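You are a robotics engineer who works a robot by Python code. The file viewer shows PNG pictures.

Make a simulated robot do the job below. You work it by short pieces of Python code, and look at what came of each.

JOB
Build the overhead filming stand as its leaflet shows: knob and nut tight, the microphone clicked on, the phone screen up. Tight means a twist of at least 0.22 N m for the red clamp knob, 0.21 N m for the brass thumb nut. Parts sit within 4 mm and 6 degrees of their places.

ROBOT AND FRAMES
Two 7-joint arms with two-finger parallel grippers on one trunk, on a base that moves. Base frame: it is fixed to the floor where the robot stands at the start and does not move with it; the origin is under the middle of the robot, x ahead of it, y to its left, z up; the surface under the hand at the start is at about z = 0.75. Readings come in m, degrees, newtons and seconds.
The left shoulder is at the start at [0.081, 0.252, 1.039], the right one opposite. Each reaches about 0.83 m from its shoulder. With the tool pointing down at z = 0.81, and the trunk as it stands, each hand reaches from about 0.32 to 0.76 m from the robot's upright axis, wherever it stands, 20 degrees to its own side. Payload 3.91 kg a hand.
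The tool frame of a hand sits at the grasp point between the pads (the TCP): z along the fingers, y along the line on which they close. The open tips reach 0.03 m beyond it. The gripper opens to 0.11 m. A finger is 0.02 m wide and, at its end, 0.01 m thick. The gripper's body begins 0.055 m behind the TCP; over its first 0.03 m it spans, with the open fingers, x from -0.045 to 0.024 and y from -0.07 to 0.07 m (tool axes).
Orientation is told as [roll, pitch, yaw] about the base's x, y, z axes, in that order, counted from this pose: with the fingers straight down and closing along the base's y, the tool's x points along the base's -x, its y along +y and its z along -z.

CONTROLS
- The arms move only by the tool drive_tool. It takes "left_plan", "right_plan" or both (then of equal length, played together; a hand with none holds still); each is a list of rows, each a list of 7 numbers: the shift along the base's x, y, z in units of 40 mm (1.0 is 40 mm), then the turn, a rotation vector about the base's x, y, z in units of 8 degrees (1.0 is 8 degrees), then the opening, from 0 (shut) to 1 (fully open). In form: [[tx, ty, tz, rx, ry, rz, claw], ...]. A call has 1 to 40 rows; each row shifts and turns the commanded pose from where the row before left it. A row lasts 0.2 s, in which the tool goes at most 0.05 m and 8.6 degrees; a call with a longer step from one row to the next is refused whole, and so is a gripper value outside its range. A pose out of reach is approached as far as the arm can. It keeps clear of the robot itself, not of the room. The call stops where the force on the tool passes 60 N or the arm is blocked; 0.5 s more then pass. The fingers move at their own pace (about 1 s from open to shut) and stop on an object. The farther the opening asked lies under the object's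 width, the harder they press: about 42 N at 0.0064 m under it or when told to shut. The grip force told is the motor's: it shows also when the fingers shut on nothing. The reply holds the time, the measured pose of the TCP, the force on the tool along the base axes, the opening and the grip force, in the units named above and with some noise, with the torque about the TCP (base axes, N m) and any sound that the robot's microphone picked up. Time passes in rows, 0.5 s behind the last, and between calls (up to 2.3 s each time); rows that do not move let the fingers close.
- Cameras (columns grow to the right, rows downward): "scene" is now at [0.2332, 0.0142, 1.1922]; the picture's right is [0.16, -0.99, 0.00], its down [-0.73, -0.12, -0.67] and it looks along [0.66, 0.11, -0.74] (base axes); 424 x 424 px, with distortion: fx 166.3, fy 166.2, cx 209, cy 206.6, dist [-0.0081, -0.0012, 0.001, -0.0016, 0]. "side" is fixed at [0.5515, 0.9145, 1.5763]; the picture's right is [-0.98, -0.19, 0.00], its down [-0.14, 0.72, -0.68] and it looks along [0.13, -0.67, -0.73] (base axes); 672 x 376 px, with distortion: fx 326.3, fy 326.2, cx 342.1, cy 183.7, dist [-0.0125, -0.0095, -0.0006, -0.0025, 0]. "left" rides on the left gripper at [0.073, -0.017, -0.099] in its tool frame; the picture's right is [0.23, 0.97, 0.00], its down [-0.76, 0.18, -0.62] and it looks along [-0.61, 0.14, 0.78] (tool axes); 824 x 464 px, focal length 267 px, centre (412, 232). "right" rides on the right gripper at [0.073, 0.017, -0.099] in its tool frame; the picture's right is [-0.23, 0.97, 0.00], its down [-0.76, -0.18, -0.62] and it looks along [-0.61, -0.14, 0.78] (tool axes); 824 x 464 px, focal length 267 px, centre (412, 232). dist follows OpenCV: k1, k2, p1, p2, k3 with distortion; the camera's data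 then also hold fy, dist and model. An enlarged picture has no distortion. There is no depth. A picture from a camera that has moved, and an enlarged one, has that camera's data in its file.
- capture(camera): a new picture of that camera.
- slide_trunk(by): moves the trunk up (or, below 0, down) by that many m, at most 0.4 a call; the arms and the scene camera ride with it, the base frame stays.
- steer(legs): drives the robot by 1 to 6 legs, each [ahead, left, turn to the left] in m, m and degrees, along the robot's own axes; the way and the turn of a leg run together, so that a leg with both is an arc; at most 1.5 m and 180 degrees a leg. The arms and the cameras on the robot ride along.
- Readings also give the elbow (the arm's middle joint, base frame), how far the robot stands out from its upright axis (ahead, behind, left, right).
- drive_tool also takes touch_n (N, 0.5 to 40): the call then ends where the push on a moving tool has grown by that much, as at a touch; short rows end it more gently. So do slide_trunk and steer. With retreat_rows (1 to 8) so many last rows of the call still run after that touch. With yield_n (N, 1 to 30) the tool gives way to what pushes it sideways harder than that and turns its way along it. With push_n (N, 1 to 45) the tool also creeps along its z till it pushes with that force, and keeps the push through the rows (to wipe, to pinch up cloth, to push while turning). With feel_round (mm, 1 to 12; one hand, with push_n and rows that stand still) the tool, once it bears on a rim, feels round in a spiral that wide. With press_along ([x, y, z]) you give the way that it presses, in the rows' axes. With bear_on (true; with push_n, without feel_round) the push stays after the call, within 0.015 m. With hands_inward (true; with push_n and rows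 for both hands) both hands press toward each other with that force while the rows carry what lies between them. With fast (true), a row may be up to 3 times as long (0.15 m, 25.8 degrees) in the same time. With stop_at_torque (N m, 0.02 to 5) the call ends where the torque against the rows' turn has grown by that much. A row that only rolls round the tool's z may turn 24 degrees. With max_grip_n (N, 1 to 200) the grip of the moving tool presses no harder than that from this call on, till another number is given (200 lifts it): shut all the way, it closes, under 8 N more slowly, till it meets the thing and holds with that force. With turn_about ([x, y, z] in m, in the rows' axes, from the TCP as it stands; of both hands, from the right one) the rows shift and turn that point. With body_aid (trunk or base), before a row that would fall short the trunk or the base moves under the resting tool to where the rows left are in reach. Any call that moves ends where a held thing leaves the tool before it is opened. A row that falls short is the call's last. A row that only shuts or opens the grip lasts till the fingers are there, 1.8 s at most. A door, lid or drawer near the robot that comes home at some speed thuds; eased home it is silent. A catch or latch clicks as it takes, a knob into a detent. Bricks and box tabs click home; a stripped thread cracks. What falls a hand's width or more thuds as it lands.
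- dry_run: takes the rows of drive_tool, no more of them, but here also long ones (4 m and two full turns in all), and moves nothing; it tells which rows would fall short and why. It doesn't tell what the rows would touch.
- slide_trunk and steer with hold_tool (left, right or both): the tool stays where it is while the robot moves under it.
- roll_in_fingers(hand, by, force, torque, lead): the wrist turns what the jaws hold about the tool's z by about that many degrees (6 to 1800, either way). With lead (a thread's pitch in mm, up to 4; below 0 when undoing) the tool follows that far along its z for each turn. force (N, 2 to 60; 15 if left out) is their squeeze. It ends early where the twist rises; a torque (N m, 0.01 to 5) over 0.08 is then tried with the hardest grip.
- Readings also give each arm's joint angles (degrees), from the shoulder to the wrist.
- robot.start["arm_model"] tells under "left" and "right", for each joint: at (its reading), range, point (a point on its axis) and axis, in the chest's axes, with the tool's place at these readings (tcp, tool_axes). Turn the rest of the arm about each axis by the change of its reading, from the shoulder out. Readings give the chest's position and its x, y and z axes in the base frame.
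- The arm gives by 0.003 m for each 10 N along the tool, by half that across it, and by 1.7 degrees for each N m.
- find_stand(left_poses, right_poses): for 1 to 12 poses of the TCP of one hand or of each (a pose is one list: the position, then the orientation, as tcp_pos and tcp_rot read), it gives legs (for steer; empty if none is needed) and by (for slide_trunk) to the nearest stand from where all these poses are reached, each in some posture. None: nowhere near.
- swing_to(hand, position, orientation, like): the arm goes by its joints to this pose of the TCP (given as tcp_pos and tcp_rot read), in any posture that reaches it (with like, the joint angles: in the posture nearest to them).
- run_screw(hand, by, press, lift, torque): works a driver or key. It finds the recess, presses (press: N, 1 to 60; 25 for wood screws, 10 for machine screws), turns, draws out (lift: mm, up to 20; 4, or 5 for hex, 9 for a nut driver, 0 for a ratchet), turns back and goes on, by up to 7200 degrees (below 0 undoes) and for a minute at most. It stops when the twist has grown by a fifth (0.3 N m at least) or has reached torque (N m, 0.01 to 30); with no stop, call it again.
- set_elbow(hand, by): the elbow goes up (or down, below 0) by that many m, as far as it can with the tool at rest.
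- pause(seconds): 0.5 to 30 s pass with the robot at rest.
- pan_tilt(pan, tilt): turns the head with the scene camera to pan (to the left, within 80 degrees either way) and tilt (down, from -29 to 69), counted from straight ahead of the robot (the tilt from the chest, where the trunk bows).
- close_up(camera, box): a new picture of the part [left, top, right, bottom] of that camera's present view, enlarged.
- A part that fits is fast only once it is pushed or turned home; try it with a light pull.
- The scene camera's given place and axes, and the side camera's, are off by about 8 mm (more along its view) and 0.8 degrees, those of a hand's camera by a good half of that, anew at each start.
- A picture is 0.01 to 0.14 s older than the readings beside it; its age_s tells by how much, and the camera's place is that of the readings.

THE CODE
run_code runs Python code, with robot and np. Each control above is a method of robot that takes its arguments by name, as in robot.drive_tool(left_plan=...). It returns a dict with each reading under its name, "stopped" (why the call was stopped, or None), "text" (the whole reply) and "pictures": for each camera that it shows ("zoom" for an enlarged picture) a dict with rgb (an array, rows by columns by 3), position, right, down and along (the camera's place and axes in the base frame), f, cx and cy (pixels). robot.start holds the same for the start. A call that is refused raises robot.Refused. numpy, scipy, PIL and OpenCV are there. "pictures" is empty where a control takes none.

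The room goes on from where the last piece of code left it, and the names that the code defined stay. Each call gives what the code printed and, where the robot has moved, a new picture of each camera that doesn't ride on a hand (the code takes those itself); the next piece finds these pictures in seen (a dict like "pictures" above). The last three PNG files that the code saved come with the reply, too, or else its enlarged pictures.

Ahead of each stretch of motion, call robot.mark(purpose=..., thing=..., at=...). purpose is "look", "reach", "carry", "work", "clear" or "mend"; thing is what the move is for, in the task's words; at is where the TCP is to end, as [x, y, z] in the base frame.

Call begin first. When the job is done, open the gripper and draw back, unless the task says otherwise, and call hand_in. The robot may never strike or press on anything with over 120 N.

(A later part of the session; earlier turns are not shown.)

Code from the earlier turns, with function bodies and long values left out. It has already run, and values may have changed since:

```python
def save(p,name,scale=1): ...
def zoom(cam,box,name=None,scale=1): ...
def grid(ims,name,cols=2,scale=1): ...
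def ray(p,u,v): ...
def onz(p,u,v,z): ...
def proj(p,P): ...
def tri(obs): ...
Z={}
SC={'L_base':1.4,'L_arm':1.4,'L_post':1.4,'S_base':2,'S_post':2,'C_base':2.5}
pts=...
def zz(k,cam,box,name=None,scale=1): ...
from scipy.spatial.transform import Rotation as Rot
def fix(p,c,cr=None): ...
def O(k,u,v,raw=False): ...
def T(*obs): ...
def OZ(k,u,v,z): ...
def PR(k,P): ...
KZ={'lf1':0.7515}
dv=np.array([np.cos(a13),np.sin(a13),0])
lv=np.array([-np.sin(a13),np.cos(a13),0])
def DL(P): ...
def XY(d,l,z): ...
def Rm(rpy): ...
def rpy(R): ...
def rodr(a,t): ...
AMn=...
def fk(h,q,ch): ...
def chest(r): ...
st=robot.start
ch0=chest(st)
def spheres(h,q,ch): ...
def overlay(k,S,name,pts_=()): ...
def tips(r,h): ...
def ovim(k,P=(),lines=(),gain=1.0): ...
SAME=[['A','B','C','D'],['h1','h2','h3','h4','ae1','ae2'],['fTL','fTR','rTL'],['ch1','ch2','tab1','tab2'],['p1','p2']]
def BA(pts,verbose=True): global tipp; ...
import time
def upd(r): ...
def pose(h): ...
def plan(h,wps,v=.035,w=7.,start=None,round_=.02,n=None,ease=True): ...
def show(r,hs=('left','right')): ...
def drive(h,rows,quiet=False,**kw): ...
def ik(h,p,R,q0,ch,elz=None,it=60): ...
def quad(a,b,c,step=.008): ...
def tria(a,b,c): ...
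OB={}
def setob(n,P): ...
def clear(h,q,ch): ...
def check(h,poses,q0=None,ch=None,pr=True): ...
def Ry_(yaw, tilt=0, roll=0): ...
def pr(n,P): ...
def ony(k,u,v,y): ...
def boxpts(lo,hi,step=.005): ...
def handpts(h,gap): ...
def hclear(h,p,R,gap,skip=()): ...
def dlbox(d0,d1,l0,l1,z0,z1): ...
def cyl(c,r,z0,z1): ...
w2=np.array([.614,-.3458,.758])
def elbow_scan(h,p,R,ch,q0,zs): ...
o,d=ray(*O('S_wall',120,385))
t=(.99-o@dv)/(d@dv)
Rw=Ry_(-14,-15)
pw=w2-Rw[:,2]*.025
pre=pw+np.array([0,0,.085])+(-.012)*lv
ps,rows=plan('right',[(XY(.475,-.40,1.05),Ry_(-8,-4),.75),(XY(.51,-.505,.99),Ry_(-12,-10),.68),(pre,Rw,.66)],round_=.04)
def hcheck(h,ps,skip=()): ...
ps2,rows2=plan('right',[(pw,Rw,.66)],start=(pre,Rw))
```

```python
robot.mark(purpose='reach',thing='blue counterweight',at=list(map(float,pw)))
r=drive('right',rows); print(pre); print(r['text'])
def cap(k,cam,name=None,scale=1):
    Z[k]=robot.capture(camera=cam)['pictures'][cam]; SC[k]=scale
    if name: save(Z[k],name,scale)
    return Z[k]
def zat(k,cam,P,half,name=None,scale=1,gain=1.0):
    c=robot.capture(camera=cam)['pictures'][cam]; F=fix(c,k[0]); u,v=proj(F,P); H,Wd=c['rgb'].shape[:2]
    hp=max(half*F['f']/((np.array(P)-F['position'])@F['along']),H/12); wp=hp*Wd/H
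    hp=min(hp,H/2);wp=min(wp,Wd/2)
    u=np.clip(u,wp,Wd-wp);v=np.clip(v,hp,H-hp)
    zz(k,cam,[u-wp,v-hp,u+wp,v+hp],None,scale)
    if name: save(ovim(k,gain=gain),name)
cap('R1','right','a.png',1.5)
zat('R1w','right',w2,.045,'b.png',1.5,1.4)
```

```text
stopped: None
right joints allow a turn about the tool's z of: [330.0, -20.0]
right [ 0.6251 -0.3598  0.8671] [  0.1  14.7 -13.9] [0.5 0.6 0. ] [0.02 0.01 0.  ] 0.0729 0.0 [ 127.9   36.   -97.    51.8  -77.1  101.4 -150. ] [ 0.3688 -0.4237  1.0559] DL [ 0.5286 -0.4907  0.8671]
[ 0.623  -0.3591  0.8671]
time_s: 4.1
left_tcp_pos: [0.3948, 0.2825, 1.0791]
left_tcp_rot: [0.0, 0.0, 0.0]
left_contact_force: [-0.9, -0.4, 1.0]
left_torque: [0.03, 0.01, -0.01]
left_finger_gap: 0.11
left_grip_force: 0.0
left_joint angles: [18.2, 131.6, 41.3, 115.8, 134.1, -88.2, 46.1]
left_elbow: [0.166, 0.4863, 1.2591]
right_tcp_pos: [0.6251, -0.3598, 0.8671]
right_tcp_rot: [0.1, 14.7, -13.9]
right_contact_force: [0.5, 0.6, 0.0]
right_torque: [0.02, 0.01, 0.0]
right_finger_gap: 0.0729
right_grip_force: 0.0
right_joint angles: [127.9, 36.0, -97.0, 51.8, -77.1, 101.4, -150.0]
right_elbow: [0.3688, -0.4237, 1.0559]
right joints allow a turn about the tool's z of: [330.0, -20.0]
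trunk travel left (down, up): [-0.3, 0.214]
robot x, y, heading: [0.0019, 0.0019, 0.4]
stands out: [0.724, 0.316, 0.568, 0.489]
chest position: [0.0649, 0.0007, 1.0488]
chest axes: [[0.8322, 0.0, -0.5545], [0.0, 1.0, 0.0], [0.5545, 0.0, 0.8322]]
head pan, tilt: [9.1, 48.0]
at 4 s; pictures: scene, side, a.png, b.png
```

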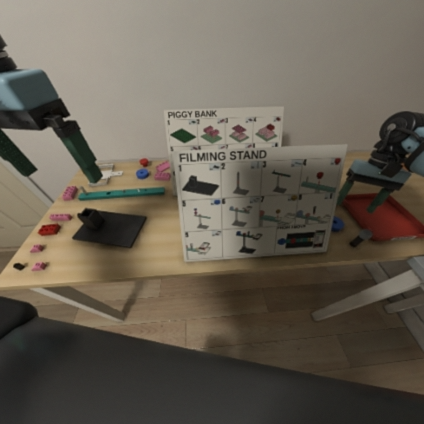

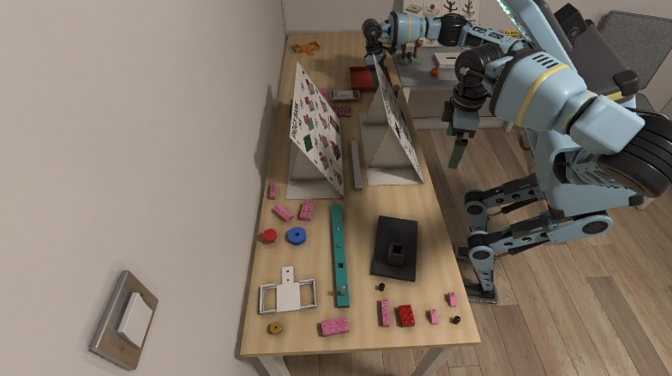

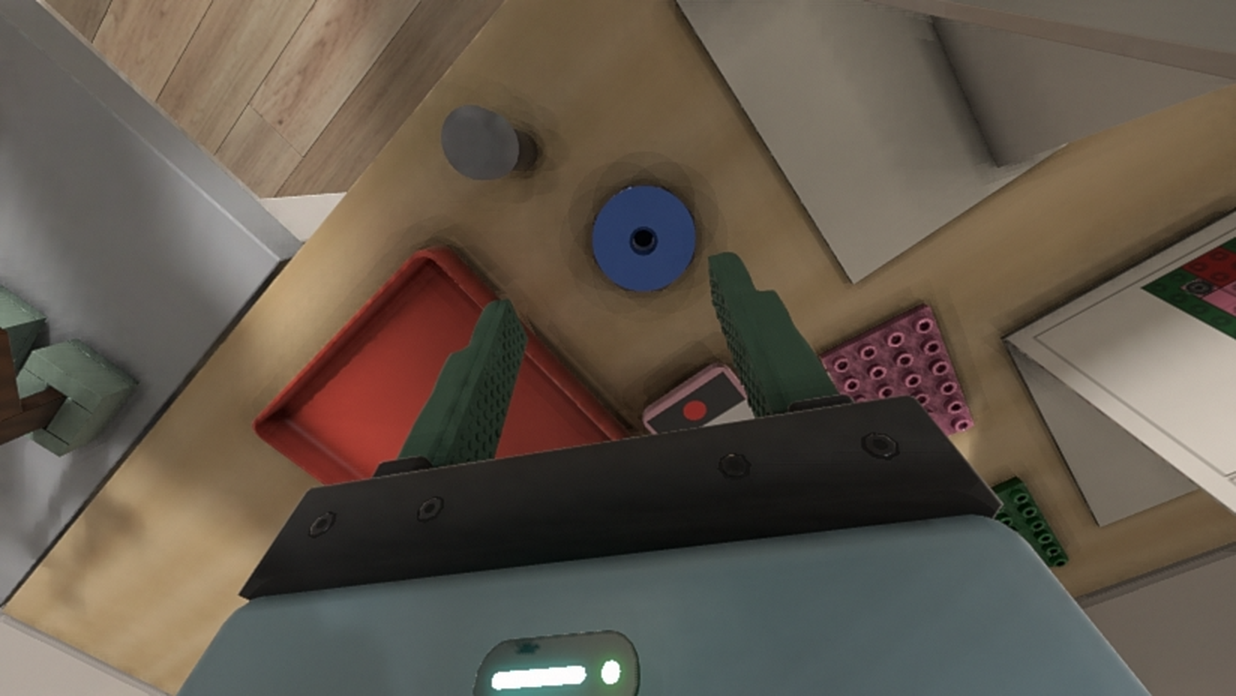

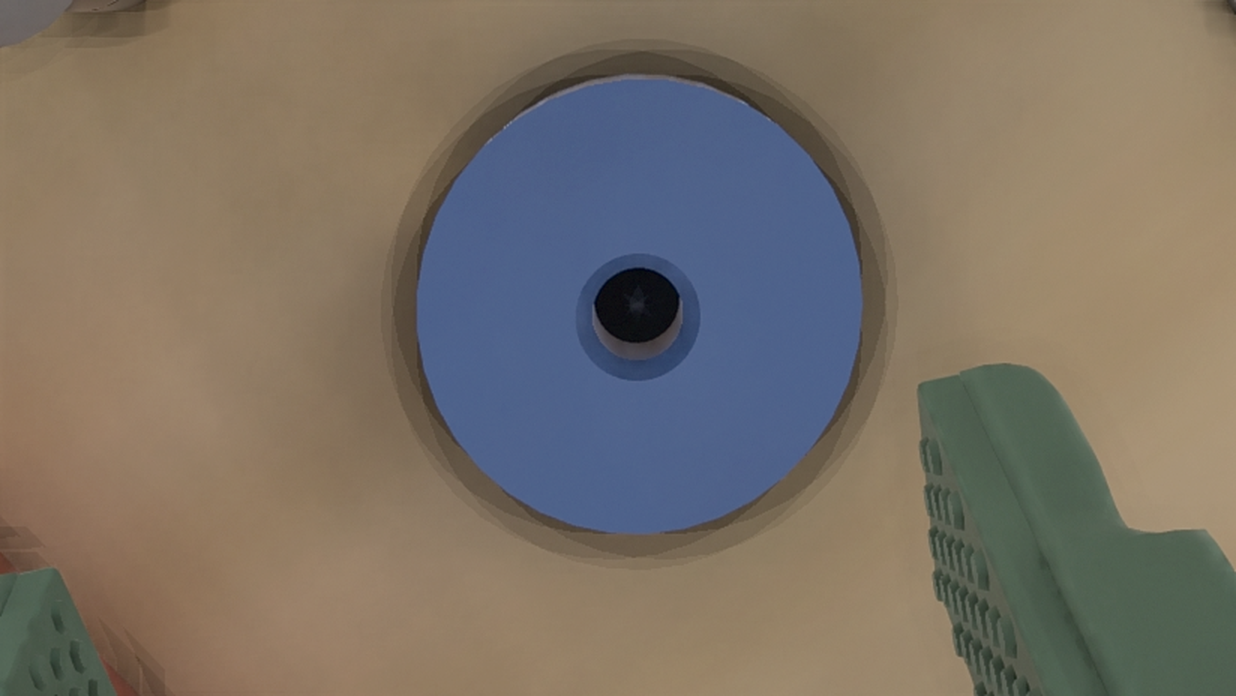

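```python
def circ(k,uv,z):
    P=np.array([OZ(k,u,v,z) for u,v in uv]); A=np.c_[2*P[:,:2],np.ones(len(P))]; s=np.linalg.lstsq(A,(P[:,:2]**2).sum(1),rcond=None)[0]
    r=np.sqrt(s[2]+s[0]**2+s[1]**2); return np.array([s[0],s[1],z]),r,np.abs(np.linalg.norm(P[:,:2]-s[:2],axis=1)-r).max()
print(T(('R1w',638,317),('C_r',228,432)))
print(circ('R1w',[(418,312),(862,300),(640,79),(645,534)],.766), circ('R1w',[(576,317),(700,315),(638,254),(638,380)],.766))
pts['w2']=[('R1w',638,317),('C_r',228,432)]
pts['michead']=[('C_r',581,573),('R_mic',528,186),('S_t1',365,64),('R1',481,143)]
pts['lf3']=[('R1',856,283),('S_t1',65,261)]; KZ['lf3']=.7515
for k in ('michead','lf3'): pr(k,T(*pts[k]))
zat('R1p','right',XY(.63,-.51,.765),.04,'a.png',1.3,1.3)
zat('S_ph','side',XY(.67,-.51,.765),.05,'b.png',1.6,1.3)
grid([zoom('scene',[256,160,300,204]),zoom('scene',[277,216,329,268])],'c.png',2,1.5)
```

```text
(array([ 0.609 , -0.3412,  0.7717]), [0.0, 0.0])
(array([ 0.61  , -0.3416,  0.766 ]), np.float64(0.027397075517827385), np.float64(5.821194263431681e-05)) (array([ 0.6099, -0.3416,  0.766 ]), np.float64(0.007631477053816891), np.float64(1.469743421853107e-05))
michead [ 0.5421 -0.3808  0.8108] DL [ 0.4429 -0.4926  0.8108] [0.0009, 0.0009, 0.0031, 0.0019]
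lf3 [ 0.6885 -0.2435  0.7536] DL [ 0.6164 -0.3916  0.7536] [0.0017, 0.0017]
at 4 s; pictures: a.png, b.png, c.png
```

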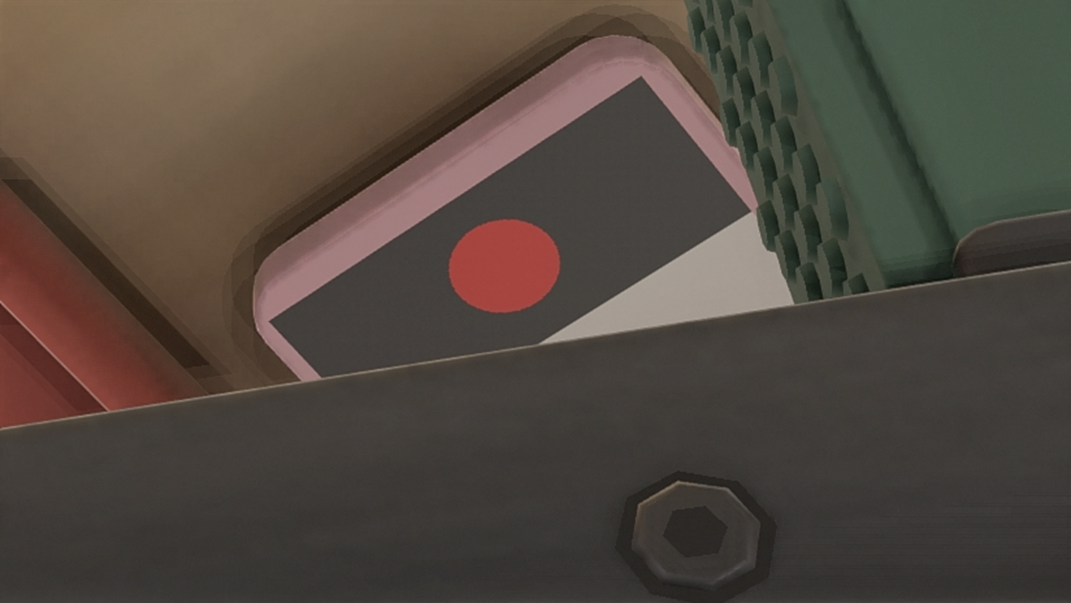

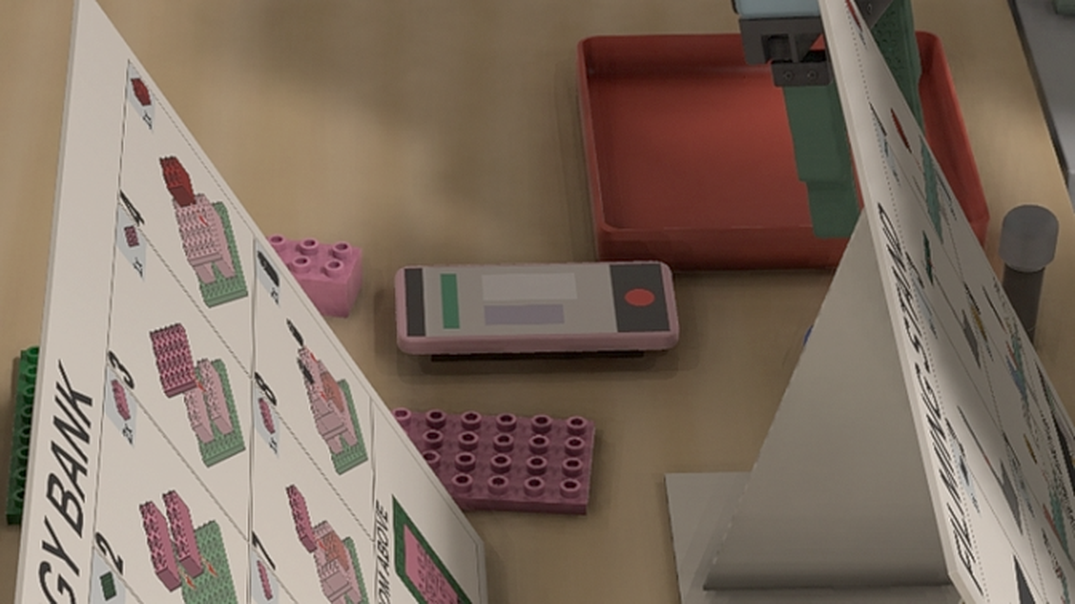

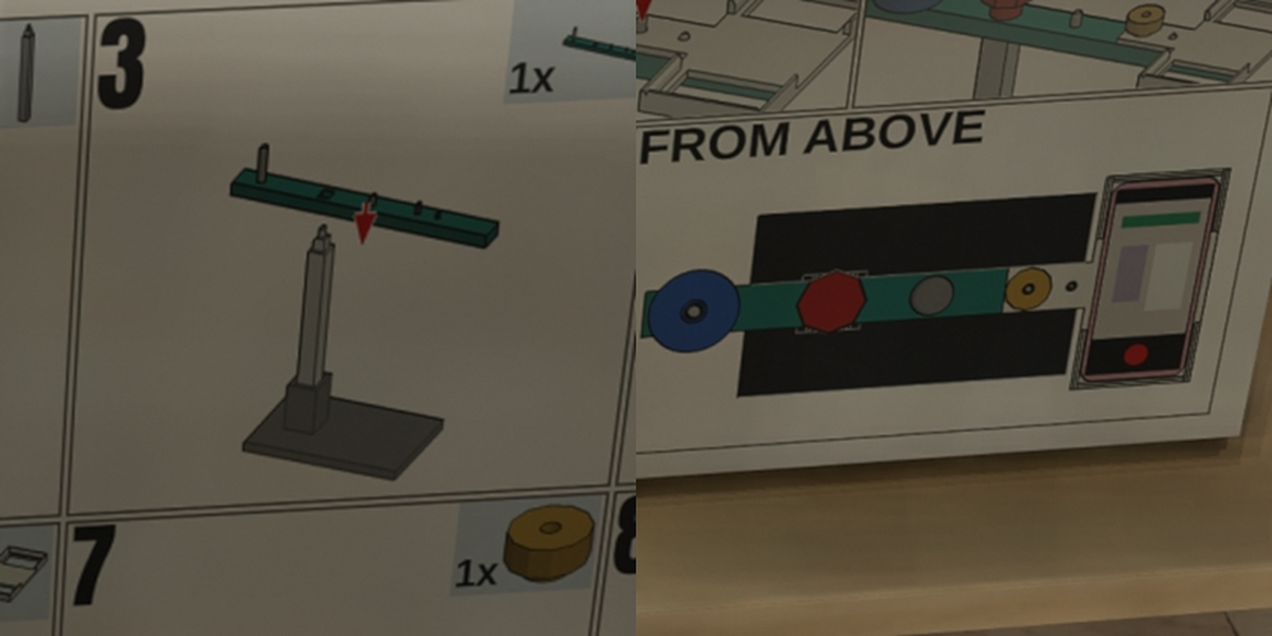

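```python
pts['pdot']=[('R1p',504,265),('S_ph',640,297)]
pts['pc1']=[('R1p',641,76),('S_ph',670,331)]
pts['pc2']=[('R1p',270,320),('S_ph',661,263)]
pts['pc3']=[('R1p',751,211),('S_ph',617,332)]
SAME+= [['pdot','pc1','pc2','pc3'],['w','w2'],['lf1','lf3']]
t0=time.time(); W=BA(pts,False); print(time.time()-t0)
for n in ('w2','w','michead','pdot','pc1','pc2','pc3','lf3','lf1','A','C','p1','p2','h1'): print(n,W[n],DL(W[n]),T(*pts[n])[1])
print(circ('R1w',[(418,312),(862,300),(640,79),(645,534)],W['w2'][2]))
```

```text
cost 51.39049947913232 304 tip [-0.3188  1.0008 -0.6808]
L [ 7.7648 -1.139   7.1346] [ 0.2167 -0.2789 -0.0507]
R [ 1.0891 -2.2952 -5.69  ] [0.2183 0.2263 0.4161]
S [-0.2367  1.9514  0.6775] [-0.3586  0.5109 -0.1044]
C [ -5.0188  -4.8151 -24.619 ] [ 0.031  -0.1962  0.3248]
9.803382635116577
w2 [ 0.6095 -0.3413  0.7697] [ 0.5176 -0.4692  0.7697] [0.0001, 0.0001]
w [0.7729 0.4095 0.7688] [0.845  0.2259 0.7688] [0.0001, 0.0002, 0.0002, 0.0002]
michead [ 0.5407 -0.3799  0.811 ] [ 0.4418 -0.4914  0.811 ] [0.0001, 0.0003, 0.0005, 0.0005]
pdot [ 0.7158 -0.3567  0.7723] [ 0.6177 -0.508   0.7723] [0.0001, 0.0001]
pc1 [ 0.6978 -0.3313  0.7723] [ 0.6058 -0.4793  0.7723] [0.0001, 0.0001]
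pc2 [ 0.7107 -0.3873  0.7724] [ 0.6058 -0.5367  0.7724] [0.0, 0.0]
pc3 [ 0.7215 -0.3258  0.7722] [ 0.6302 -0.4792  0.7722] [0.0002, 0.0002]
lf3 [ 0.6863 -0.2439  0.7544] [ 0.6142 -0.3915  0.7544] [0.0001, 0.0001]
lf1 [0.5929 0.1646 0.754 ] [0.6147 0.0276 0.754 ] [0.0002, 0.0002]
A [0.4252 0.291  0.7622] [0.4796 0.1883 0.7622] [0.0008, 0.0013, 0.0012]
C [0.543  0.4897 0.7623] [0.6389 0.3556 0.7623] [0.0002, 0.0002]
p1 [0.6111 0.1925 0.7735] [0.6387 0.0507 0.7735] [0.0001, 0.0001]
p2 [0.6314 0.197  0.7734] [0.6595 0.0505 0.7734] [0.0001, 0.0001]
h1 [0.6232 0.4753 0.766 ] [0.7139 0.3235 0.766 ] [0.0004, 0.0001, 0.0005, 0.0002]
(array([ 0.6095, -0.3412,  0.7697]), np.float64(0.026946031557544364), np.float64(5.290369192143679e-05))
at 4 s; pictures: none, as the robot has not moved
```

```python
w2=np.array([.6095,-.3412,.7615]); pw=w2-Rw[:,2]*.026
ps,rows=plan('right',[(pw+[0,0,.03],Rw,.64),(pw,Rw,.62)],v=.022); hcheck('right',ps)
robot.mark(purpose='reach',thing='blue counterweight',at=list(map(float,pw)))
r=drive('right',rows); print(pw)
zat('R2w','right',w2+[0,0,.008],.04,'a.png',1.5,1.4)
```

```text
hand {'front': (0.021, 5), 'mic': (0.03, 4), 'tray': (0.045, 5)}
stopped: None
right joints allow a turn about the tool's z of: [320.0, -20.0]
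right [ 0.6152 -0.3441  0.7863] [ -0.2  15.2 -14. ] [ 0.2 -0.3 -0.2] [0.02 0.03 0.  ] 0.068 0.1 [ 120.6   35.8  -98.9   54.6  -77.8   92.9 -148. ] [ 0.367  -0.4212  1.0192] DL [ 0.5224 -0.4732  0.7863]
[ 0.616  -0.3428  0.7866]
at 6 s; pictures: scene, side, a.png
```

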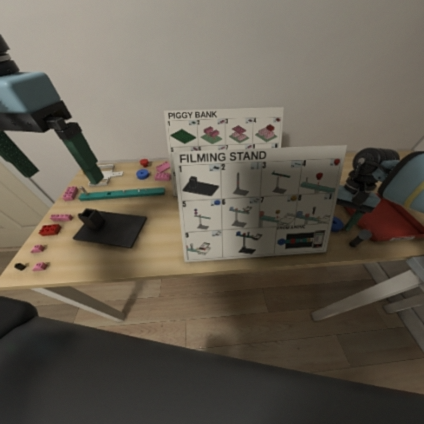

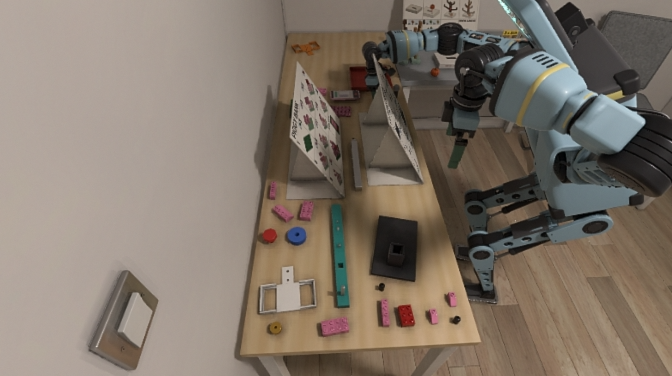

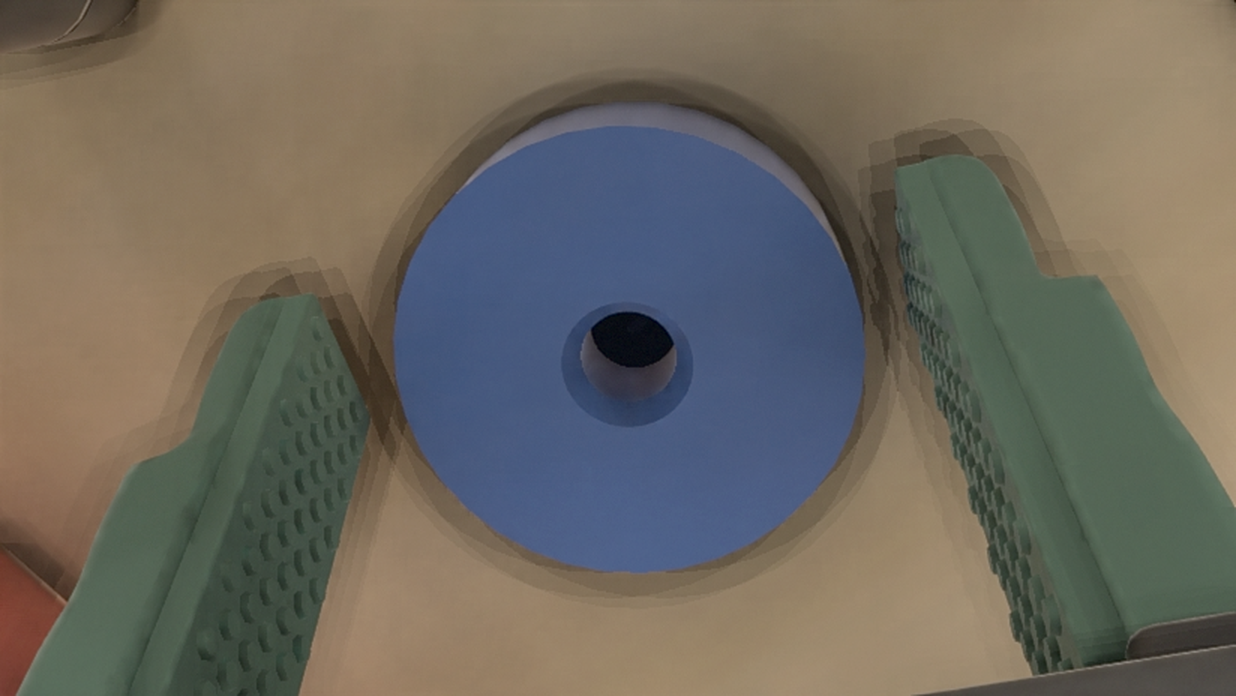

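```python
for z in (.764,.767,.770,.773):
    print(circ('R1w',[(418,312),(862,300),(640,79),(645,534)],z)[:2],circ('R2w',[(395,345),(864,340),(628,126),(635,572)],z)[:2])
r=drive('right',[[0,0,0,0,0,0,0.0]])
zat('R3w','right',w2+[0,0,.008],.04,'a.png',1.5,1.4); gw2=pose('right')
```

```text
(array([ 0.6104, -0.3416,  0.764 ]), np.float64(0.02765671234573955)) (array([ 0.6131, -0.3424,  0.764 ]), np.float64(0.028138154232886098))
(array([ 0.6099, -0.3414,  0.767 ]), np.float64(0.027282947504093942)) (array([ 0.6122, -0.3418,  0.767 ]), np.float64(0.02754287332333714))
(array([ 0.6095, -0.3412,  0.77  ]), np.float64(0.02690918266245098)) (array([ 0.6113, -0.3412,  0.77  ]), np.float64(0.0269475924137832))
(array([ 0.6091, -0.341 ,  0.773 ]), np.float64(0.026535417820790386)) (array([ 0.6105, -0.3405,  0.773 ]), np.float64(0.026352311504236312))
stopped: None
right joints allow a turn about the tool's z of: [320.0, -20.0]
right [ 0.6152 -0.3439  0.7864] [ -0.2  15.2 -14. ] [0.3 0.3 0.2] [-0.04  0.01  0.01] 0.053 42.0 [ 120.6   35.8  -98.9   54.6  -77.8   93.  -148. ] [ 0.367  -0.4212  1.0192] DL [ 0.5225 -0.473   0.7864]
at 7 s; pictures: scene, side, a.png
```

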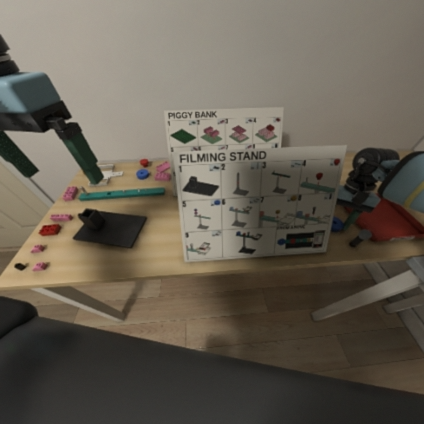

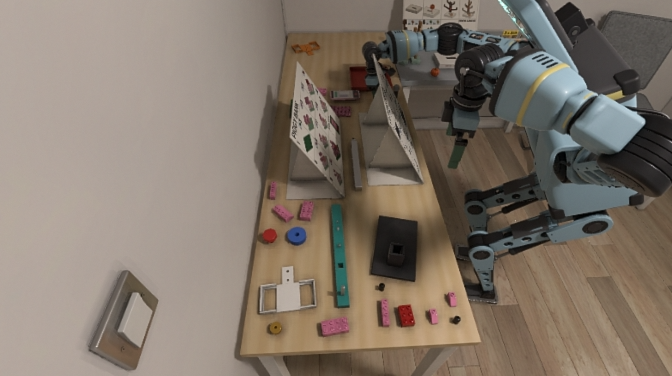

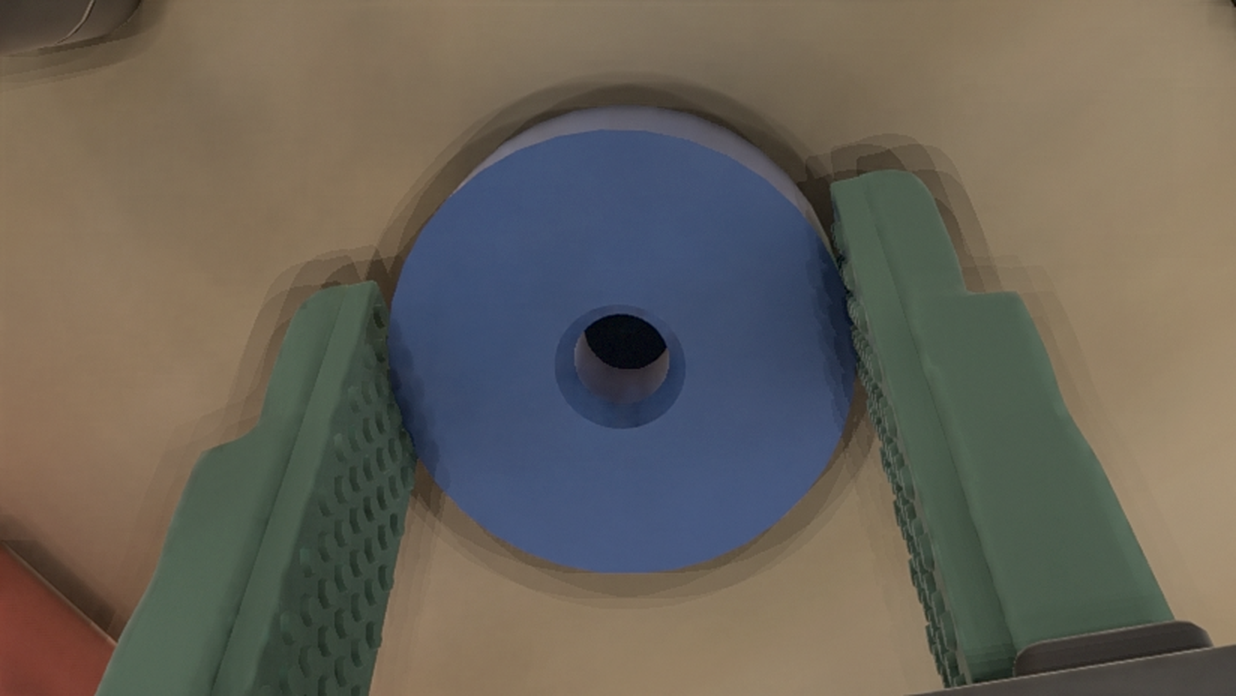

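```python
ZT=.7525
def chest_at(d,l,psi,h):
    pit=np.radians(33.6*(1-h/.214)**.75); x=.062*(1-h/.214)**.6; yaw=np.radians(12.95+psi)
    Rz=Rot.from_euler('z',yaw).as_matrix(); return XY(d,l,1.05+h)+Rz@[x,0,0], Rz@Rot.from_euler('y',pit).as_matrix()
SK=np.array([.4835,.441,0])
def xybox(x0,x1,y0,y1,z0,z1): return boxpts(np.array([x0,y0,z0]),np.array([x1,y1,z1]),.004)
ZB=ZT+.01+.235
stand={'base':np.r_[xybox(.425,.543,.291,.49,ZT,ZT+.01),xybox(.464,.503,.422,.46,ZT,.824)],
 'post':xybox(SK[0]-.011,SK[0]+.011,SK[1]-.011,SK[1]+.011,.824,ZB+.027),
 'boom':np.r_[xybox(SK[0]-.014,SK[0]+.014,SK[1]-.215,SK[1]+.105,ZB,ZB+.014),cyl(SK+[0,.083,0],.005,ZB,ZB+.057)],
 'knob':cyl(SK,.02,ZB,ZB+.045),'wts':cyl(SK+[0,.083,0],.027,ZB,ZB+.05),'cradle':xybox(SK[0]-.07,SK[0]+.07,SK[1]-.235,SK[1]-.16,ZB+.014,ZB+.032)}
def setstand(*ns): setob('stand',np.concatenate([stand[n] for n in ns]))
def best_elbow(h,p,R,ch,q0,skip=('table','wall'),zs=np.arange(1.0,1.42,.06)):
    o=[]
    for q,el,c in elbow_scan(h,p,R,ch,q0,zs):
        S=[s for s in spheres(h,q,ch) if s[2] in('sh','up','el','fore','wr')]; C=np.array([s[0] for s in S]); rr=np.array([s[1] for s in S])
        m=min((OB[n].query(C)[0]-rr).min() for n in('front','rear','stand'))
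        o.append((round(float(m),3),round(float(el[2]),2),q))
    return o
Rins=Rot.from_euler('z',-12.95,degrees=True).as_matrix()@Ry_(102.95,-90); print(Rins)
K=[('end',XY(.649,.036,.758)-Ry_(103,-22)[:,2]*.027,Ry_(103,-22),['base']),
 ('regrip',XY(.655,.115,.785),Ry_(103),['base']),
 ('insert',SK+[0,.0215,.887],Rins,['base']),
 ('boomP',XY(.722,.315,.785),Ry_(105),['base','post']),
 ('boomW',SK+[0,-.015,ZB+.05],Ry_(90),['base','post']),
 ('knobP',XY(.922,.231,.795),Ry_(13),['base','post','boom']),
 ('knobW',SK+[0,0,ZB+.06],Ry_(13),['base','post','boom']),
 ('wP',XY(.845,.226,.785),Ry_(13),['base','post','boom','knob']),
 ('crP',XY(.866,.35,.784),Ry_(107),['base','post','boom','knob','wts']),
 ('nutP',XY(.883,.49,.785),Ry_(13),['base','post','boom','knob','wts','cradle']),
 ('nutW',SK+[0,-.118,ZB+.05],Ry_(13),['base','post','boom','knob','wts','cradle'])]
qL=st['left_joint angles']
for s in [(.17,.24,0,.08),(.24,.10,0,.08),(.27,.15,0,.1),(.25,.2,-10,.08)]:
    ch=chest_at(*s); print('STANCE',s,DL(ch[0]+ch[1]@[.02,.252,0]))
    for n,p,R,ob in K:
        setstand(*ob); o=best_elbow('left',p,R,ch,qL)
        print('  ',n,[(a,b) for a,b,_ in o],o[len(o)//2][2].round() if o else '')
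```

```text
[[ 0. -1.  0.]
 [-0. -0. -1.]
 [ 1.  0. -0.]]
STANCE (0.17, 0.24, 0, 0.08) [0.2351 0.492  1.122 ]
   end [] 
   regrip [] 
   insert [] 
   boomP [] 
   boomW [] 
   knobP [] 
   knobW [] 
   wP [] 
   crP [] 
   nutP [] 
   nutW [] 
STANCE (0.24, 0.1, 0, 0.08) [0.3051 0.352  1.122 ]
   end [] 
   regrip [] 
   insert [] 
   boomP [(0.048, 1.12), (0.048, 1.12), (0.048, 1.12), (0.048, 1.16), (0.048, 1.16), (0.048, 1.16), (0.048, 1.16)] [-55. 145.  48. 104.  92. -53. 157.]
   boomW [(0.126, 1.14), (0.126, 1.14), (0.126, 1.14), (0.139, 1.18), (0.159, 1.24), (0.168, 1.3), (0.168, 1.36)] [-52. 126. 101. 137. 112. -99. 162.]
   knobP [] 
   knobW [(0.09, 1.14), (0.09, 1.14), (0.09, 1.14), (0.105, 1.18), (0.128, 1.24), (0.15, 1.3), (0.159, 1.36)] [ -52.  123.  102.  136.  113. -100.   82.]
   wP [] 
   crP [] 
   nutP [] 
   nutW [] 
STANCE (0.27, 0.15, 0, 0.1) [0.3312 0.402  1.1428]
   end [] 
   regrip [] 
   insert [] 
   boomP [] 
   boomW [(0.168, 1.27), (0.168, 1.27), (0.168, 1.27), (0.168, 1.27), (0.168, 1.27), (0.168, 1.3), (0.168, 1.36)] [-38. 136.  81. 141. 114. -81. 170.]
   knobP [] 
   knobW [(0.101, 1.18), (0.101, 1.18), (0.101, 1.18), (0.102, 1.18), (0.124, 1.24), (0.145, 1.3), (0.161, 1.36)] [ -63.  134.  108.  141.  111. -101.   97.]
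   wP [] 
   crP [] 
   nutP [] 
   nutW [] 
STANCE (0.25, 0.2, -10, 0.08) [0.3579 0.4369 1.122 ]
   end [] 
   regrip [] 
   insert [] 
   boomP [] 
   boomW [(0.168, 1.33), (0.168, 1.33), (0.168, 1.33), (0.168, 1.33), (0.168, 1.33), (0.168, 1.33), (0.168, 1.36)] [-12. 140.  61. 141. 125. -68. 170.]
   knobP [] 
   knobW [(0.09, 1.15), (0.09, 1.15), (0.09, 1.15), (0.103, 1.18), (0.124, 1.24), (0.145, 1.3), (0.162, 1.36)] [ -55.  133.  108.  141.  116. -100.  107.]
   wP [] 
   crP [] 
   nutP [(0.09, 1.12), (0.09, 1.12), (0.09, 1.12), (0.087, 1.18), (0.087, 1.18), (0.087, 1.18), (0.087, 1.18)] [-50. 145.  26.  74. 128. -46.  25.]
   nutW []
at 7 s; pictures: none, as the robot has not moved
```

```python
def armclear(h,q,ch,obs=('front','rear','stand')):
    S=[s for s in spheres(h,q,ch) if s[2] in('sh','up','el','fore','wr')]; C=np.array([s[0] for s in S]); rr=np.array([s[1] for s in S])
    return min(float((OB[n].query(C)[0]-rr).min()) for n in obs)
def family(h,p,R,ch,seed,n=14):
    """walk the elbow circle from a seed; returns list of q"""
    q,e=ik(h,p,R,seed,ch,it=80)
    if e>.001: return []
    out=[q]; rng=AMn[h]['rng']
    for sg in(1,-1):
        qq=q.copy(); prev=None; L=[]
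        for i in range(n):
            p1,R1,Ps,As=fk(h,qq,ch); J=np.r_[np.cross(As,p1-Ps).T,As.T]; nv=np.linalg.svd(J)[2][-1]
            if prev is None: nv=nv*np.sign(nv[2])*sg
            elif nv@prev<0: nv=-nv
            prev=nv; q2=qq+nv*18
            if (q2<rng[:,0]+2).any() or (q2>rng[:,1]-2).any(): break
            qq,e=ik(h,p,R,q2,ch,it=8)
            if e>.001: break
            L.append(qq)
        out=out+L if sg==1 else L[::-1]+out
    return out
seedsL=[[120,30,90,70,80,-90,60],[120,30,90,70,-80,90,-60],[90,60,90,100,80,-90,60],[90,60,90,100,-80,90,-60],[60,20,30,90,30,-60,0],[60,20,30,90,-30,60,0],[120,30,90,70,80,-90,-90],[120,30,90,70,-80,90,90]]
def report(h,n,p,R,ch,seeds):
    seen_=[]
    for sd in seeds:
        F=family(h,p,R,ch,sd)
        if not F or any(min(np.abs(F[len(F)//2]-x).max() for x in G)<20 for G in seen_): continue
        seen_.append(F); cs=[armclear(h,q,ch) for q in F]; ez=[fk(h,q,ch)[2][3][2] for q in F]; b=int(np.argmax(cs))
        print('  ',n,' '.join('%.2f:%d'%(z,c*1000) for z,c in list(zip(ez,cs))[::max(1,len(F)//6)]),'best',F[b].round().astype(int))
    if not seen_: print('  ',n,'none')
for s in [(.19,.22,0,.08),(.27,.12,0,.08)]:
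    ch=chest_at(*s); print('STANCE',s,DL(ch[0]+ch[1]@[.02,.252,0]))
    for n,p,R,ob in K:
        setstand(*ob); report('left',n,p,R,ch,seedsL)
```

```text
STANCE (0.19, 0.22, 0, 0.08) [0.2551 0.472  1.122 ]
   end 1.15:64 1.13:65 1.10:66 1.07:67 1.03:66 1.00:66 0.96:65 0.93:53 0.91:34 0.89:24 0.88:33 best [ 106   -8 -110   72   93  -48  169]
   end 1.15:64 1.13:65 1.10:66 1.07:67 1.03:66 1.00:66 0.96:65 0.93:54 0.91:34 0.89:24 0.88:33 best [ 106   -8 -110   72  -87   48  -11]
   regrip 1.00:63 0.97:62 0.94:61 0.92:44 0.90:33 0.89:37 best [ 91  -6 -87  71  67 -88 167]
   regrip 1.15:63 1.12:63 1.09:64 1.05:64 1.02:63 0.99:63 0.95:62 0.93:55 0.91:38 0.90:32 best [ 110   -9 -113   71  -86   68  -10]
   insert 0.97:148 0.94:148 0.91:148 0.88:148 0.86:148 0.83:132 0.81:113 0.80:94 0.80:71 best [ 63  55 -67 106 156 -56  76]
   insert 1.11:153 1.06:150 1.02:149 0.97:148 0.92:148 0.86:148 0.81:116 0.80:75 best [ 115   48 -137  106   26   57 -147]
   boomP 1.17:44 1.14:47 1.11:50 1.07:50 1.04:49 1.00:45 0.97:39 0.93:31 0.91:21 0.89:9 best [ 106   21 -105   85   84  -72  157]
   boomP 1.17:44 1.14:47 1.11:50 1.07:50 1.04:49 1.00:45 0.97:39 0.93:31 0.91:21 0.89:10 best [ 106   21 -105   85  -96   72  -23]
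   boomW 1.35:168 1.31:168 1.27:168 1.23:154 1.18:139 best [ 144   29 -101  120  115  -81  163]
   boomW 1.37:168 1.33:168 1.29:168 1.25:162 1.21:147 1.16:131 1.11:114 best [ 149   28 -106  120  -62   77  -19]
   knobP none
   knobW 1.33:159 1.29:144 1.25:129 1.21:113 1.17:97 1.12:74 best [ 160   28 -117  120  -55   71 -103]
   knobW 1.34:160 1.30:148 1.26:133 1.22:117 1.18:101 1.13:80 best [ 162   27 -119  120  127  -69   75]
   wP none
   crP 1.07:-40 1.05:-40 1.03:-49 1.02:-51 1.02:-51 1.03:-52 best [ 105   -2 -120   21  116  -72  115]
   crP 1.05:-45 1.06:-44 1.06:-46 1.07:-44 best [108 -17 144  21  37  68 -81]
   crP 1.06:-41 1.06:-40 1.05:-40 1.05:-42 1.04:-45 1.04:-48 1.03:-50 1.03:-52 1.02:-50 1.02:-51 best [ 106   -3 -123   21  -62   71  -65]
   crP 1.05:-45 1.06:-44 1.06:-45 1.07:-44 best [ 108  -17  142   21 -141  -68   98]
   nutP none
   nutW 1.38:165 1.34:166 1.31:151 1.26:135 1.21:114 1.16:64 1.11:14 best [ 157    8 -111  112  -51   66  -93]
   nutW 1.36:166 1.32:156 1.28:141 1.23:122 1.18:81 1.13:31 best [ 160    7 -113  112  132  -64   84]
STANCE (0.27, 0.12, 0, 0.08) [0.3351 0.372  1.122 ]
   end 0.88:9 0.85:-9 0.83:-16 0.82:12 0.82:25 0.82:31 best [  31  -21  -30  105    5 -111  124]
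   end 1.20:77 1.11:74 1.02:71 0.93:64 0.86:-3 0.82:-2 best [ 130   -6 -137  105  -96   18   23]
   end 1.22:78 1.19:77 1.15:75 1.11:74 1.06:73 best [ 136  -13 -144  105   88   -9 -155]
   regrip 0.88:5 best [  65    9  -65  105   44 -112  166]
   regrip 1.23:67 1.21:68 1.17:69 1.13:69 1.08:68 1.04:68 0.99:67 0.95:65 0.91:39 0.88:1 best [ 125    1 -129  105  -88   50   10]
   insert 1.01:148 0.98:148 0.95:148 0.92:148 0.88:140 0.85:120 0.82:99 0.80:72 best [ 34  72 -43 114 158 -66  68]
   insert 1.10:151 1.07:150 1.05:150 1.03:149 0.99:148 0.93:148 0.86:125 0.80:80 best [ 115   72 -138  114    5   63 -139]
   boomP 1.20:60 1.16:60 1.12:60 1.09:59 1.05:57 1.02:53 0.98:48 0.95:41 0.91:32 0.88:22 best [ 117   39 -121  110   82  -62  164]
   boomP 1.19:60 1.16:60 1.12:60 1.09:59 1.05:57 1.01:53 0.98:48 0.94:41 0.91:32 0.88:21 best [ 117   39 -121  110  -98   62  -16]
   boomW 1.30:168 1.27:167 1.23:156 1.20:145 best [ 164   48 -115  142  122  -75  159]
   boomW 1.37:168 1.34:168 1.30:168 1.27:168 1.23:157 1.20:146 best [-26 130  75 142 119 -82 163]
   boomW 1.38:168 1.34:168 1.31:168 1.27:168 1.24:159 1.21:148 1.17:136 best [-24 130  73 142 -60  80 -18]
   boomW 1.29:168 1.25:164 1.22:153 1.18:141 1.15:128 1.11:114 best [ 160   49 -112  142  -59   78  -19]
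   knobP 1.11:14 1.10:0 1.08:-13 1.06:-25 1.04:-33 1.02:-32 1.01:-29 0.99:-41 0.98:-49 0.97:-51 best [ 115    1 -135   42  -52   63 -149]
   knobP 1.11:19 1.09:-7 1.05:-31 1.02:-28 0.99:-46 0.97:-50 0.97:-50 best [ 116    0 -140   42  133  -61   30]
   knobW 1.39:159 1.36:159 1.33:157 1.29:145 1.26:133 1.23:121 1.20:109 1.16:97 best [   4  138   43  141  -50   65 -112]
   knobW 1.38:159 1.35:160 1.31:152 1.28:140 1.25:128 1.22:116 1.18:104 1.15:90 best [  1 136  47 141 128 -68  71]
   knobW 1.29:145 1.26:133 1.23:121 1.20:109 1.16:97 1.13:79 best [ 165   51 -115  141  123  -79   79]
   knobW 1.28:142 1.25:130 1.22:118 1.19:106 1.15:93 1.12:74 best [ 162   52 -112  141  -58   80 -100]
   wP 1.15:37 1.13:18 1.10:0 1.07:-16 1.04:-22 1.00:-25 0.97:-29 0.95:-22 0.92:-9 0.90:-19 0.89:-51 best [ 123    9 -136   73  -63   52 -129]
   wP 1.16:45 1.11:8 1.05:-21 0.99:-30 0.93:-15 0.90:-36 best [ 125    6 -141   73  123  -49   49]
   wP 0.89:-47 0.89:-15 best [  61  -21    3   73  -20 -111    4]
   crP 1.16:49 1.11:28 1.05:13 1.00:11 0.94:2 0.90:6 0.89:-33 0.89:-51 best [ 125   21 -142   73  121  -50  130]
   crP 1.15:45 1.13:33 1.10:24 1.07:16 1.04:12 1.01:12 0.98:9 0.96:4 0.93:1 0.91:3 0.90:8 best [ 123   23 -138   73  -64   52  -49]
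   nutP 0.92:-19 0.94:-30 0.96:-48 0.98:-51 1.00:-45 1.03:-42 1.06:-22 1.09:-2 1.11:16 1.13:33 1.15:41 best [123  -6 144  62  49  51 143]
   nutP 1.14:58 1.12:56 1.10:55 1.07:53 1.05:52 1.03:50 1.00:47 0.98:41 0.96:32 best [ 121   33 -139   62  -58   55 -164]
   nutP 1.14:58 1.06:52 0.96:35 0.91:0 0.94:-36 1.04:-34 1.14:36 best [ 122   32 -143   62  125  -54   15]
   nutW 1.36:164 1.32:152 1.28:127 1.23:102 1.18:71 1.13:30 best [ 165   25 -110  137  -52   63  -86]
   nutW 1.36:164 1.33:155 1.28:131 1.24:105 1.19:76 1.14:36 best [ 166   25 -112  137  129  -62   93]
at 7 s; pictures: none, as the robot has not moved
```

```python
p,R=pose('right')
ps,rows=plan('right',[(p+[0,0,.05]-.008*lv,R,0),(XY(.50,-.505,.99),Ry_(-16,-15),0),(np.array([.36,-.42,1.06]),Ry_(-60,-15),0)],round_=.04)
check('right',ps); hcheck('right',ps)
robot.mark(purpose='carry',thing='blue counterweight',at=[.36,-.42,1.06])
r=drive('right',rows)
r=upd(robot.slide_trunk(by=.09)); show(r); print(r['text'])
```

```text
err 0.0213 q [ 168.   82. -102.  110.  -56.  113.  -81.] elbow [ 0.1379 -0.5781  1.0865] {'front': (0.028, 'cam', 0), 'mic': (0.06, 'body', 0), 'tray': (0.077, 'body', 0)}
hand {'front': (0.027, 0), 'mic': (0.043, 2)}
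stopped: None
right hand out of reach, approached as far as the arm can: row 15 (row 15: joint 1, 6 at its end (1 is at the shoulder); short by 0.008 m and 1.0 degrees) | right joints allow a turn about the tool's z of: [250.0, -90.0]
right [ 0.3671 -0.4156  1.0571] [  0.1  14.9 -59. ] [ 1.1 -0.2 -3.2] [-0.02  0.05 -0.02] 0.053 42.0 [ 168.9   80.1 -103.3  108.2  -55.2  115.6  -81.9] [ 0.1475 -0.5736  1.0929] DL [ 0.2646 -0.4873  1.0571]
stopped: None
left [0.3948 0.2801 1.1686] [0.  0.2 0.1] [-0.8  0.  -1.3] [ 0.    0.01 -0.02] 0.11 0.1 [ 13.2 135.8  36.5 113.  136.2 -85.2  41.9] [0.1514 0.4685 1.3634] DL [0.4475 0.1845 1.1686]
right [ 0.368  -0.4161  1.1452] [  0.1  15.  -59. ] [ 0.2 -0.2 -2.3] [ 0.    0.01 -0.02] 0.053 41.9 [ 158.6   78.  -100.4  105.4  -56.4  115.1  -83.3] [ 0.1444 -0.5709  1.1896] DL [ 0.2654 -0.488   1.1452]
time_s: 12.1
left_tcp_pos: [0.3948, 0.2801, 1.1686]
left_tcp_rot: [0.0, 0.2, 0.1]
left_contact_force: [-0.8, 0.0, -1.3]
left_torque: [0.0, 0.01, -0.02]
left_finger_gap: 0.11
left_grip_force: 0.1
left_joint angles: [13.2, 135.8, 36.5, 113.0, 136.2, -85.2, 41.9]
left_elbow: [0.1514, 0.4685, 1.3634]
right_tcp_pos: [0.368, -0.4161, 1.1452]
right_tcp_rot: [0.1, 15.0, -59.0]
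right_contact_force: [0.2, -0.2, -2.3]
right_torque: [0.0, 0.01, -0.02]
right_finger_gap: 0.053
right_grip_force: 41.9
right_joint angles: [158.6, 78.0, -100.4, 105.4, -56.4, 115.1, -83.3]
right_elbow: [0.1444, -0.5709, 1.1896]
trunk travel left (down, up): [-0.39, 0.124]
robot x, y, heading: [0.0019, 0.0019, 0.4]
stands out: [0.449, 0.294, 0.552, 0.638]
chest position: [0.048, -0.0007, 1.1348]
chest axes: [[0.8856, 0.0001, -0.4645], [0.0, 1.0, 0.0003], [0.4645, -0.0003, 0.8856]]
head pan, tilt: [9.1, 48.0]
at 12 s; pictures: scene, side
```

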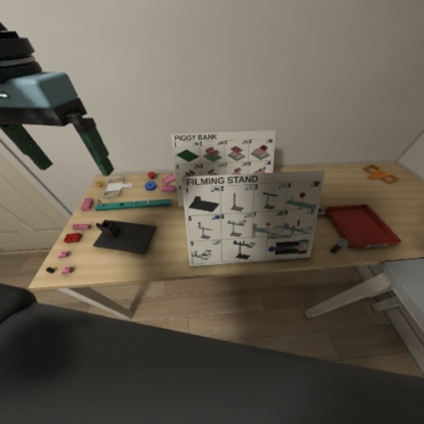

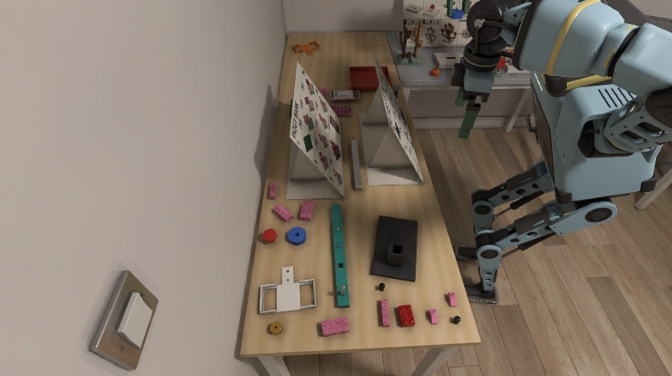

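```python
def chest_at(d,l,psi,h):
    pit=np.radians(33.6-66*h); x=.062-.18*h; yaw=np.radians(12.95+psi)
    Rz=Rot.from_euler('z',yaw).as_matrix(); return XY(d,l,1.05+.945*h)+Rz@[x,0,0], Rz@Rot.from_euler('y',pit).as_matrix()
def Rz(a): return Rot.from_euler('z',a,degrees=True).as_matrix()
def sim(h,ps,q,ch,obs=('front','rear','stand','table')):
    Q=[];emax=0;cm=(9,);rng=AMn[h]['rng']
    for i,(p,R,g) in enumerate(ps):
        q,e=ik(h,p,R,q,ch); Q.append(q); emax=max(emax,e)
        for n,(d,s) in clear(h,q,ch).items():
            if n in obs and d<cm[0] and s not in('body','cam'): cm=(d,n,s,i)
    Q=np.array(Q); mg=np.minimum(Q-rng[:,0],rng[:,1]-Q).min(0)
    return Q,'err %.3f clr %s margin %s step %.0f end %s'%(emax,cm,mg.round().astype(int),np.abs(np.diff(Q,axis=0)).max(),Q[-1].round().astype(int))
setstand('base')
for s in [(.19,.22,0,.09),(.22,.2,0,.09)]:
  ch=chest_at(*s); print(s)
  for yaw,sg in((102.95,1),(-77.05,-1)):
    Re=Ry_(yaw,-22*sg); pe=XY(.649,.036,.759)-Re[:,2]*.026
    for lean in (0,):
      Rg=Ry_(yaw,lean*sg); pg=XY(.655,.115,.7635)-Rg[:,2]*.021
      for ya in (0,45,90):
        if ya==45: continue
        Ri=Rz(-12.95+ya)@Ry_(yaw,(lean-90)*sg); pi=SK+[0,0,.887]-Ri[:,2]*.021
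        wps=[(pe+.19*lv,Re,None),(pg,Rg,None),(pg+[0,0,.1],Rg,None),(pi+[0,0,.09],Ri,None),(pi,Ri,None)]
        ps,rows=plan('left',wps,start=(pe,Re))
        for sd in ([106,-4,-110,72,-87,48,-11 if sg>0 else 160],[106,-4,-110,72,93,-48,160 if sg>0 else -11]):
            q,e=ik('left',pe,Re,sd,ch,elz=1.1,it=100)
            if e<.002: print(' yaw',yaw,'ins',ya,'j6',round(q[5]),sim('left',ps,q,ch)[1])
```

```text
(0.19, 0.22, 0, 0.09)
 yaw 102.95 ins 0 j6 40 err 0.000 clr (0.057, 'front', 'wr', 10) margin [37 11 20 27 81 52 63] step 11 end [  73   56  -75  105  -18   55 -109]
 yaw 102.95 ins 0 j6 -40 err 0.000 clr (0.057, 'front', 'wr', 10) margin [36 10 20 27  2 53  2] step 11 end [ 72  56 -74 105 161 -55  71]
 yaw 102.95 ins 90 j6 40 err 0.104 clr (0.057, 'front', 'wr', 10) margin [12  8  2  2  2  2 12] step 54 end [ 133   -7 -145  142 -162  113  158]
 yaw 102.95 ins 90 j6 -40 err 0.157 clr (0.057, 'front', 'wr', 10) margin [ 2  5  2  2  2 41  2] step 158 end [-11  -2 -23 139 162  13   2]
 yaw -77.05 ins 0 j6 40 err 0.000 clr (0.057, 'front', 'wr', 10) margin [36 10 20 27 81 53  2] step 11 end [ 73  56 -76 105 -18  55  71]
 yaw -77.05 ins 0 j6 -40 err 0.000 clr (0.057, 'front', 'wr', 10) margin [37 11 20 27  2 52 63] step 11 end [  72   56  -74  105  161  -55 -109]
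 yaw -77.05 ins 90 j6 40 err 0.108 clr (0.057, 'front', 'wr', 10) margin [ 2  5  2  2 81 10  2] step 61 end [  80   38 -118  139  -57 -100   96]
 yaw -77.05 ins 90 j6 -40 err 0.062 clr (0.057, 'front', 'wr', 10) margin [21 11 19  2 52 10 76] step 23 end [  80   38 -118  139  -57 -100   96]
(0.22, 0.2, 0, 0.09)
 yaw 102.95 ins 0 j6 41 err 0.000 clr (0.059, 'front', 'wr', 10) margin [38 16 21 21 70 52 59] step 12 end [  72   62  -77  110  -16   55 -113]
 yaw 102.95 ins 0 j6 -25 err 0.000 clr (0.057, 'front', 'wr', 10) margin [23  5  2 21  2 60  2] step 12 end [ 67  61 -71 110 161 -55  70]
 yaw 102.95 ins 90 j6 41 err 0.137 clr (0.059, 'front', 'wr', 10) margin [20  8  2  2  2  2 13] step 38 end [ 131   -6 -145  142 -162  113  157]
 yaw 102.95 ins 90 j6 -25 err 0.326 clr (0.057, 'front', 'wr', 10) margin [ 2  2  2  2  2 18  2] step 97 end [  64   45 -109  142  112   91   90]
 yaw -77.05 ins 0 j6 25 err 0.000 clr (0.056, 'front', 'wr', 10) margin [23  5  2 21 90 61  2] step 11 end [ 80  62 -88 110 -11  54  62]
 yaw -77.05 ins 0 j6 -41 err 0.000 clr (0.059, 'front', 'wr', 10) margin [38 16 21 21  2 52 62] step 12 end [  67   61  -72  110  161  -55 -110]
 yaw -77.05 ins 90 j6 25 err 0.099 clr (0.057, 'front', 'wr', 10) margin [ 2  2  2  2 90  4  2] step 66 end [  77   41 -122  142  -64 -101   95]
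 yaw -77.05 ins 90 j6 -41 err 0.092 clr (0.059, 'front', 'wr', 10) margin [ 9 16  2  2 59  4 34] step 66 end [  77   41 -122  142  -64 -101   95]
at 12 s; pictures: none, as the robot has not moved
```

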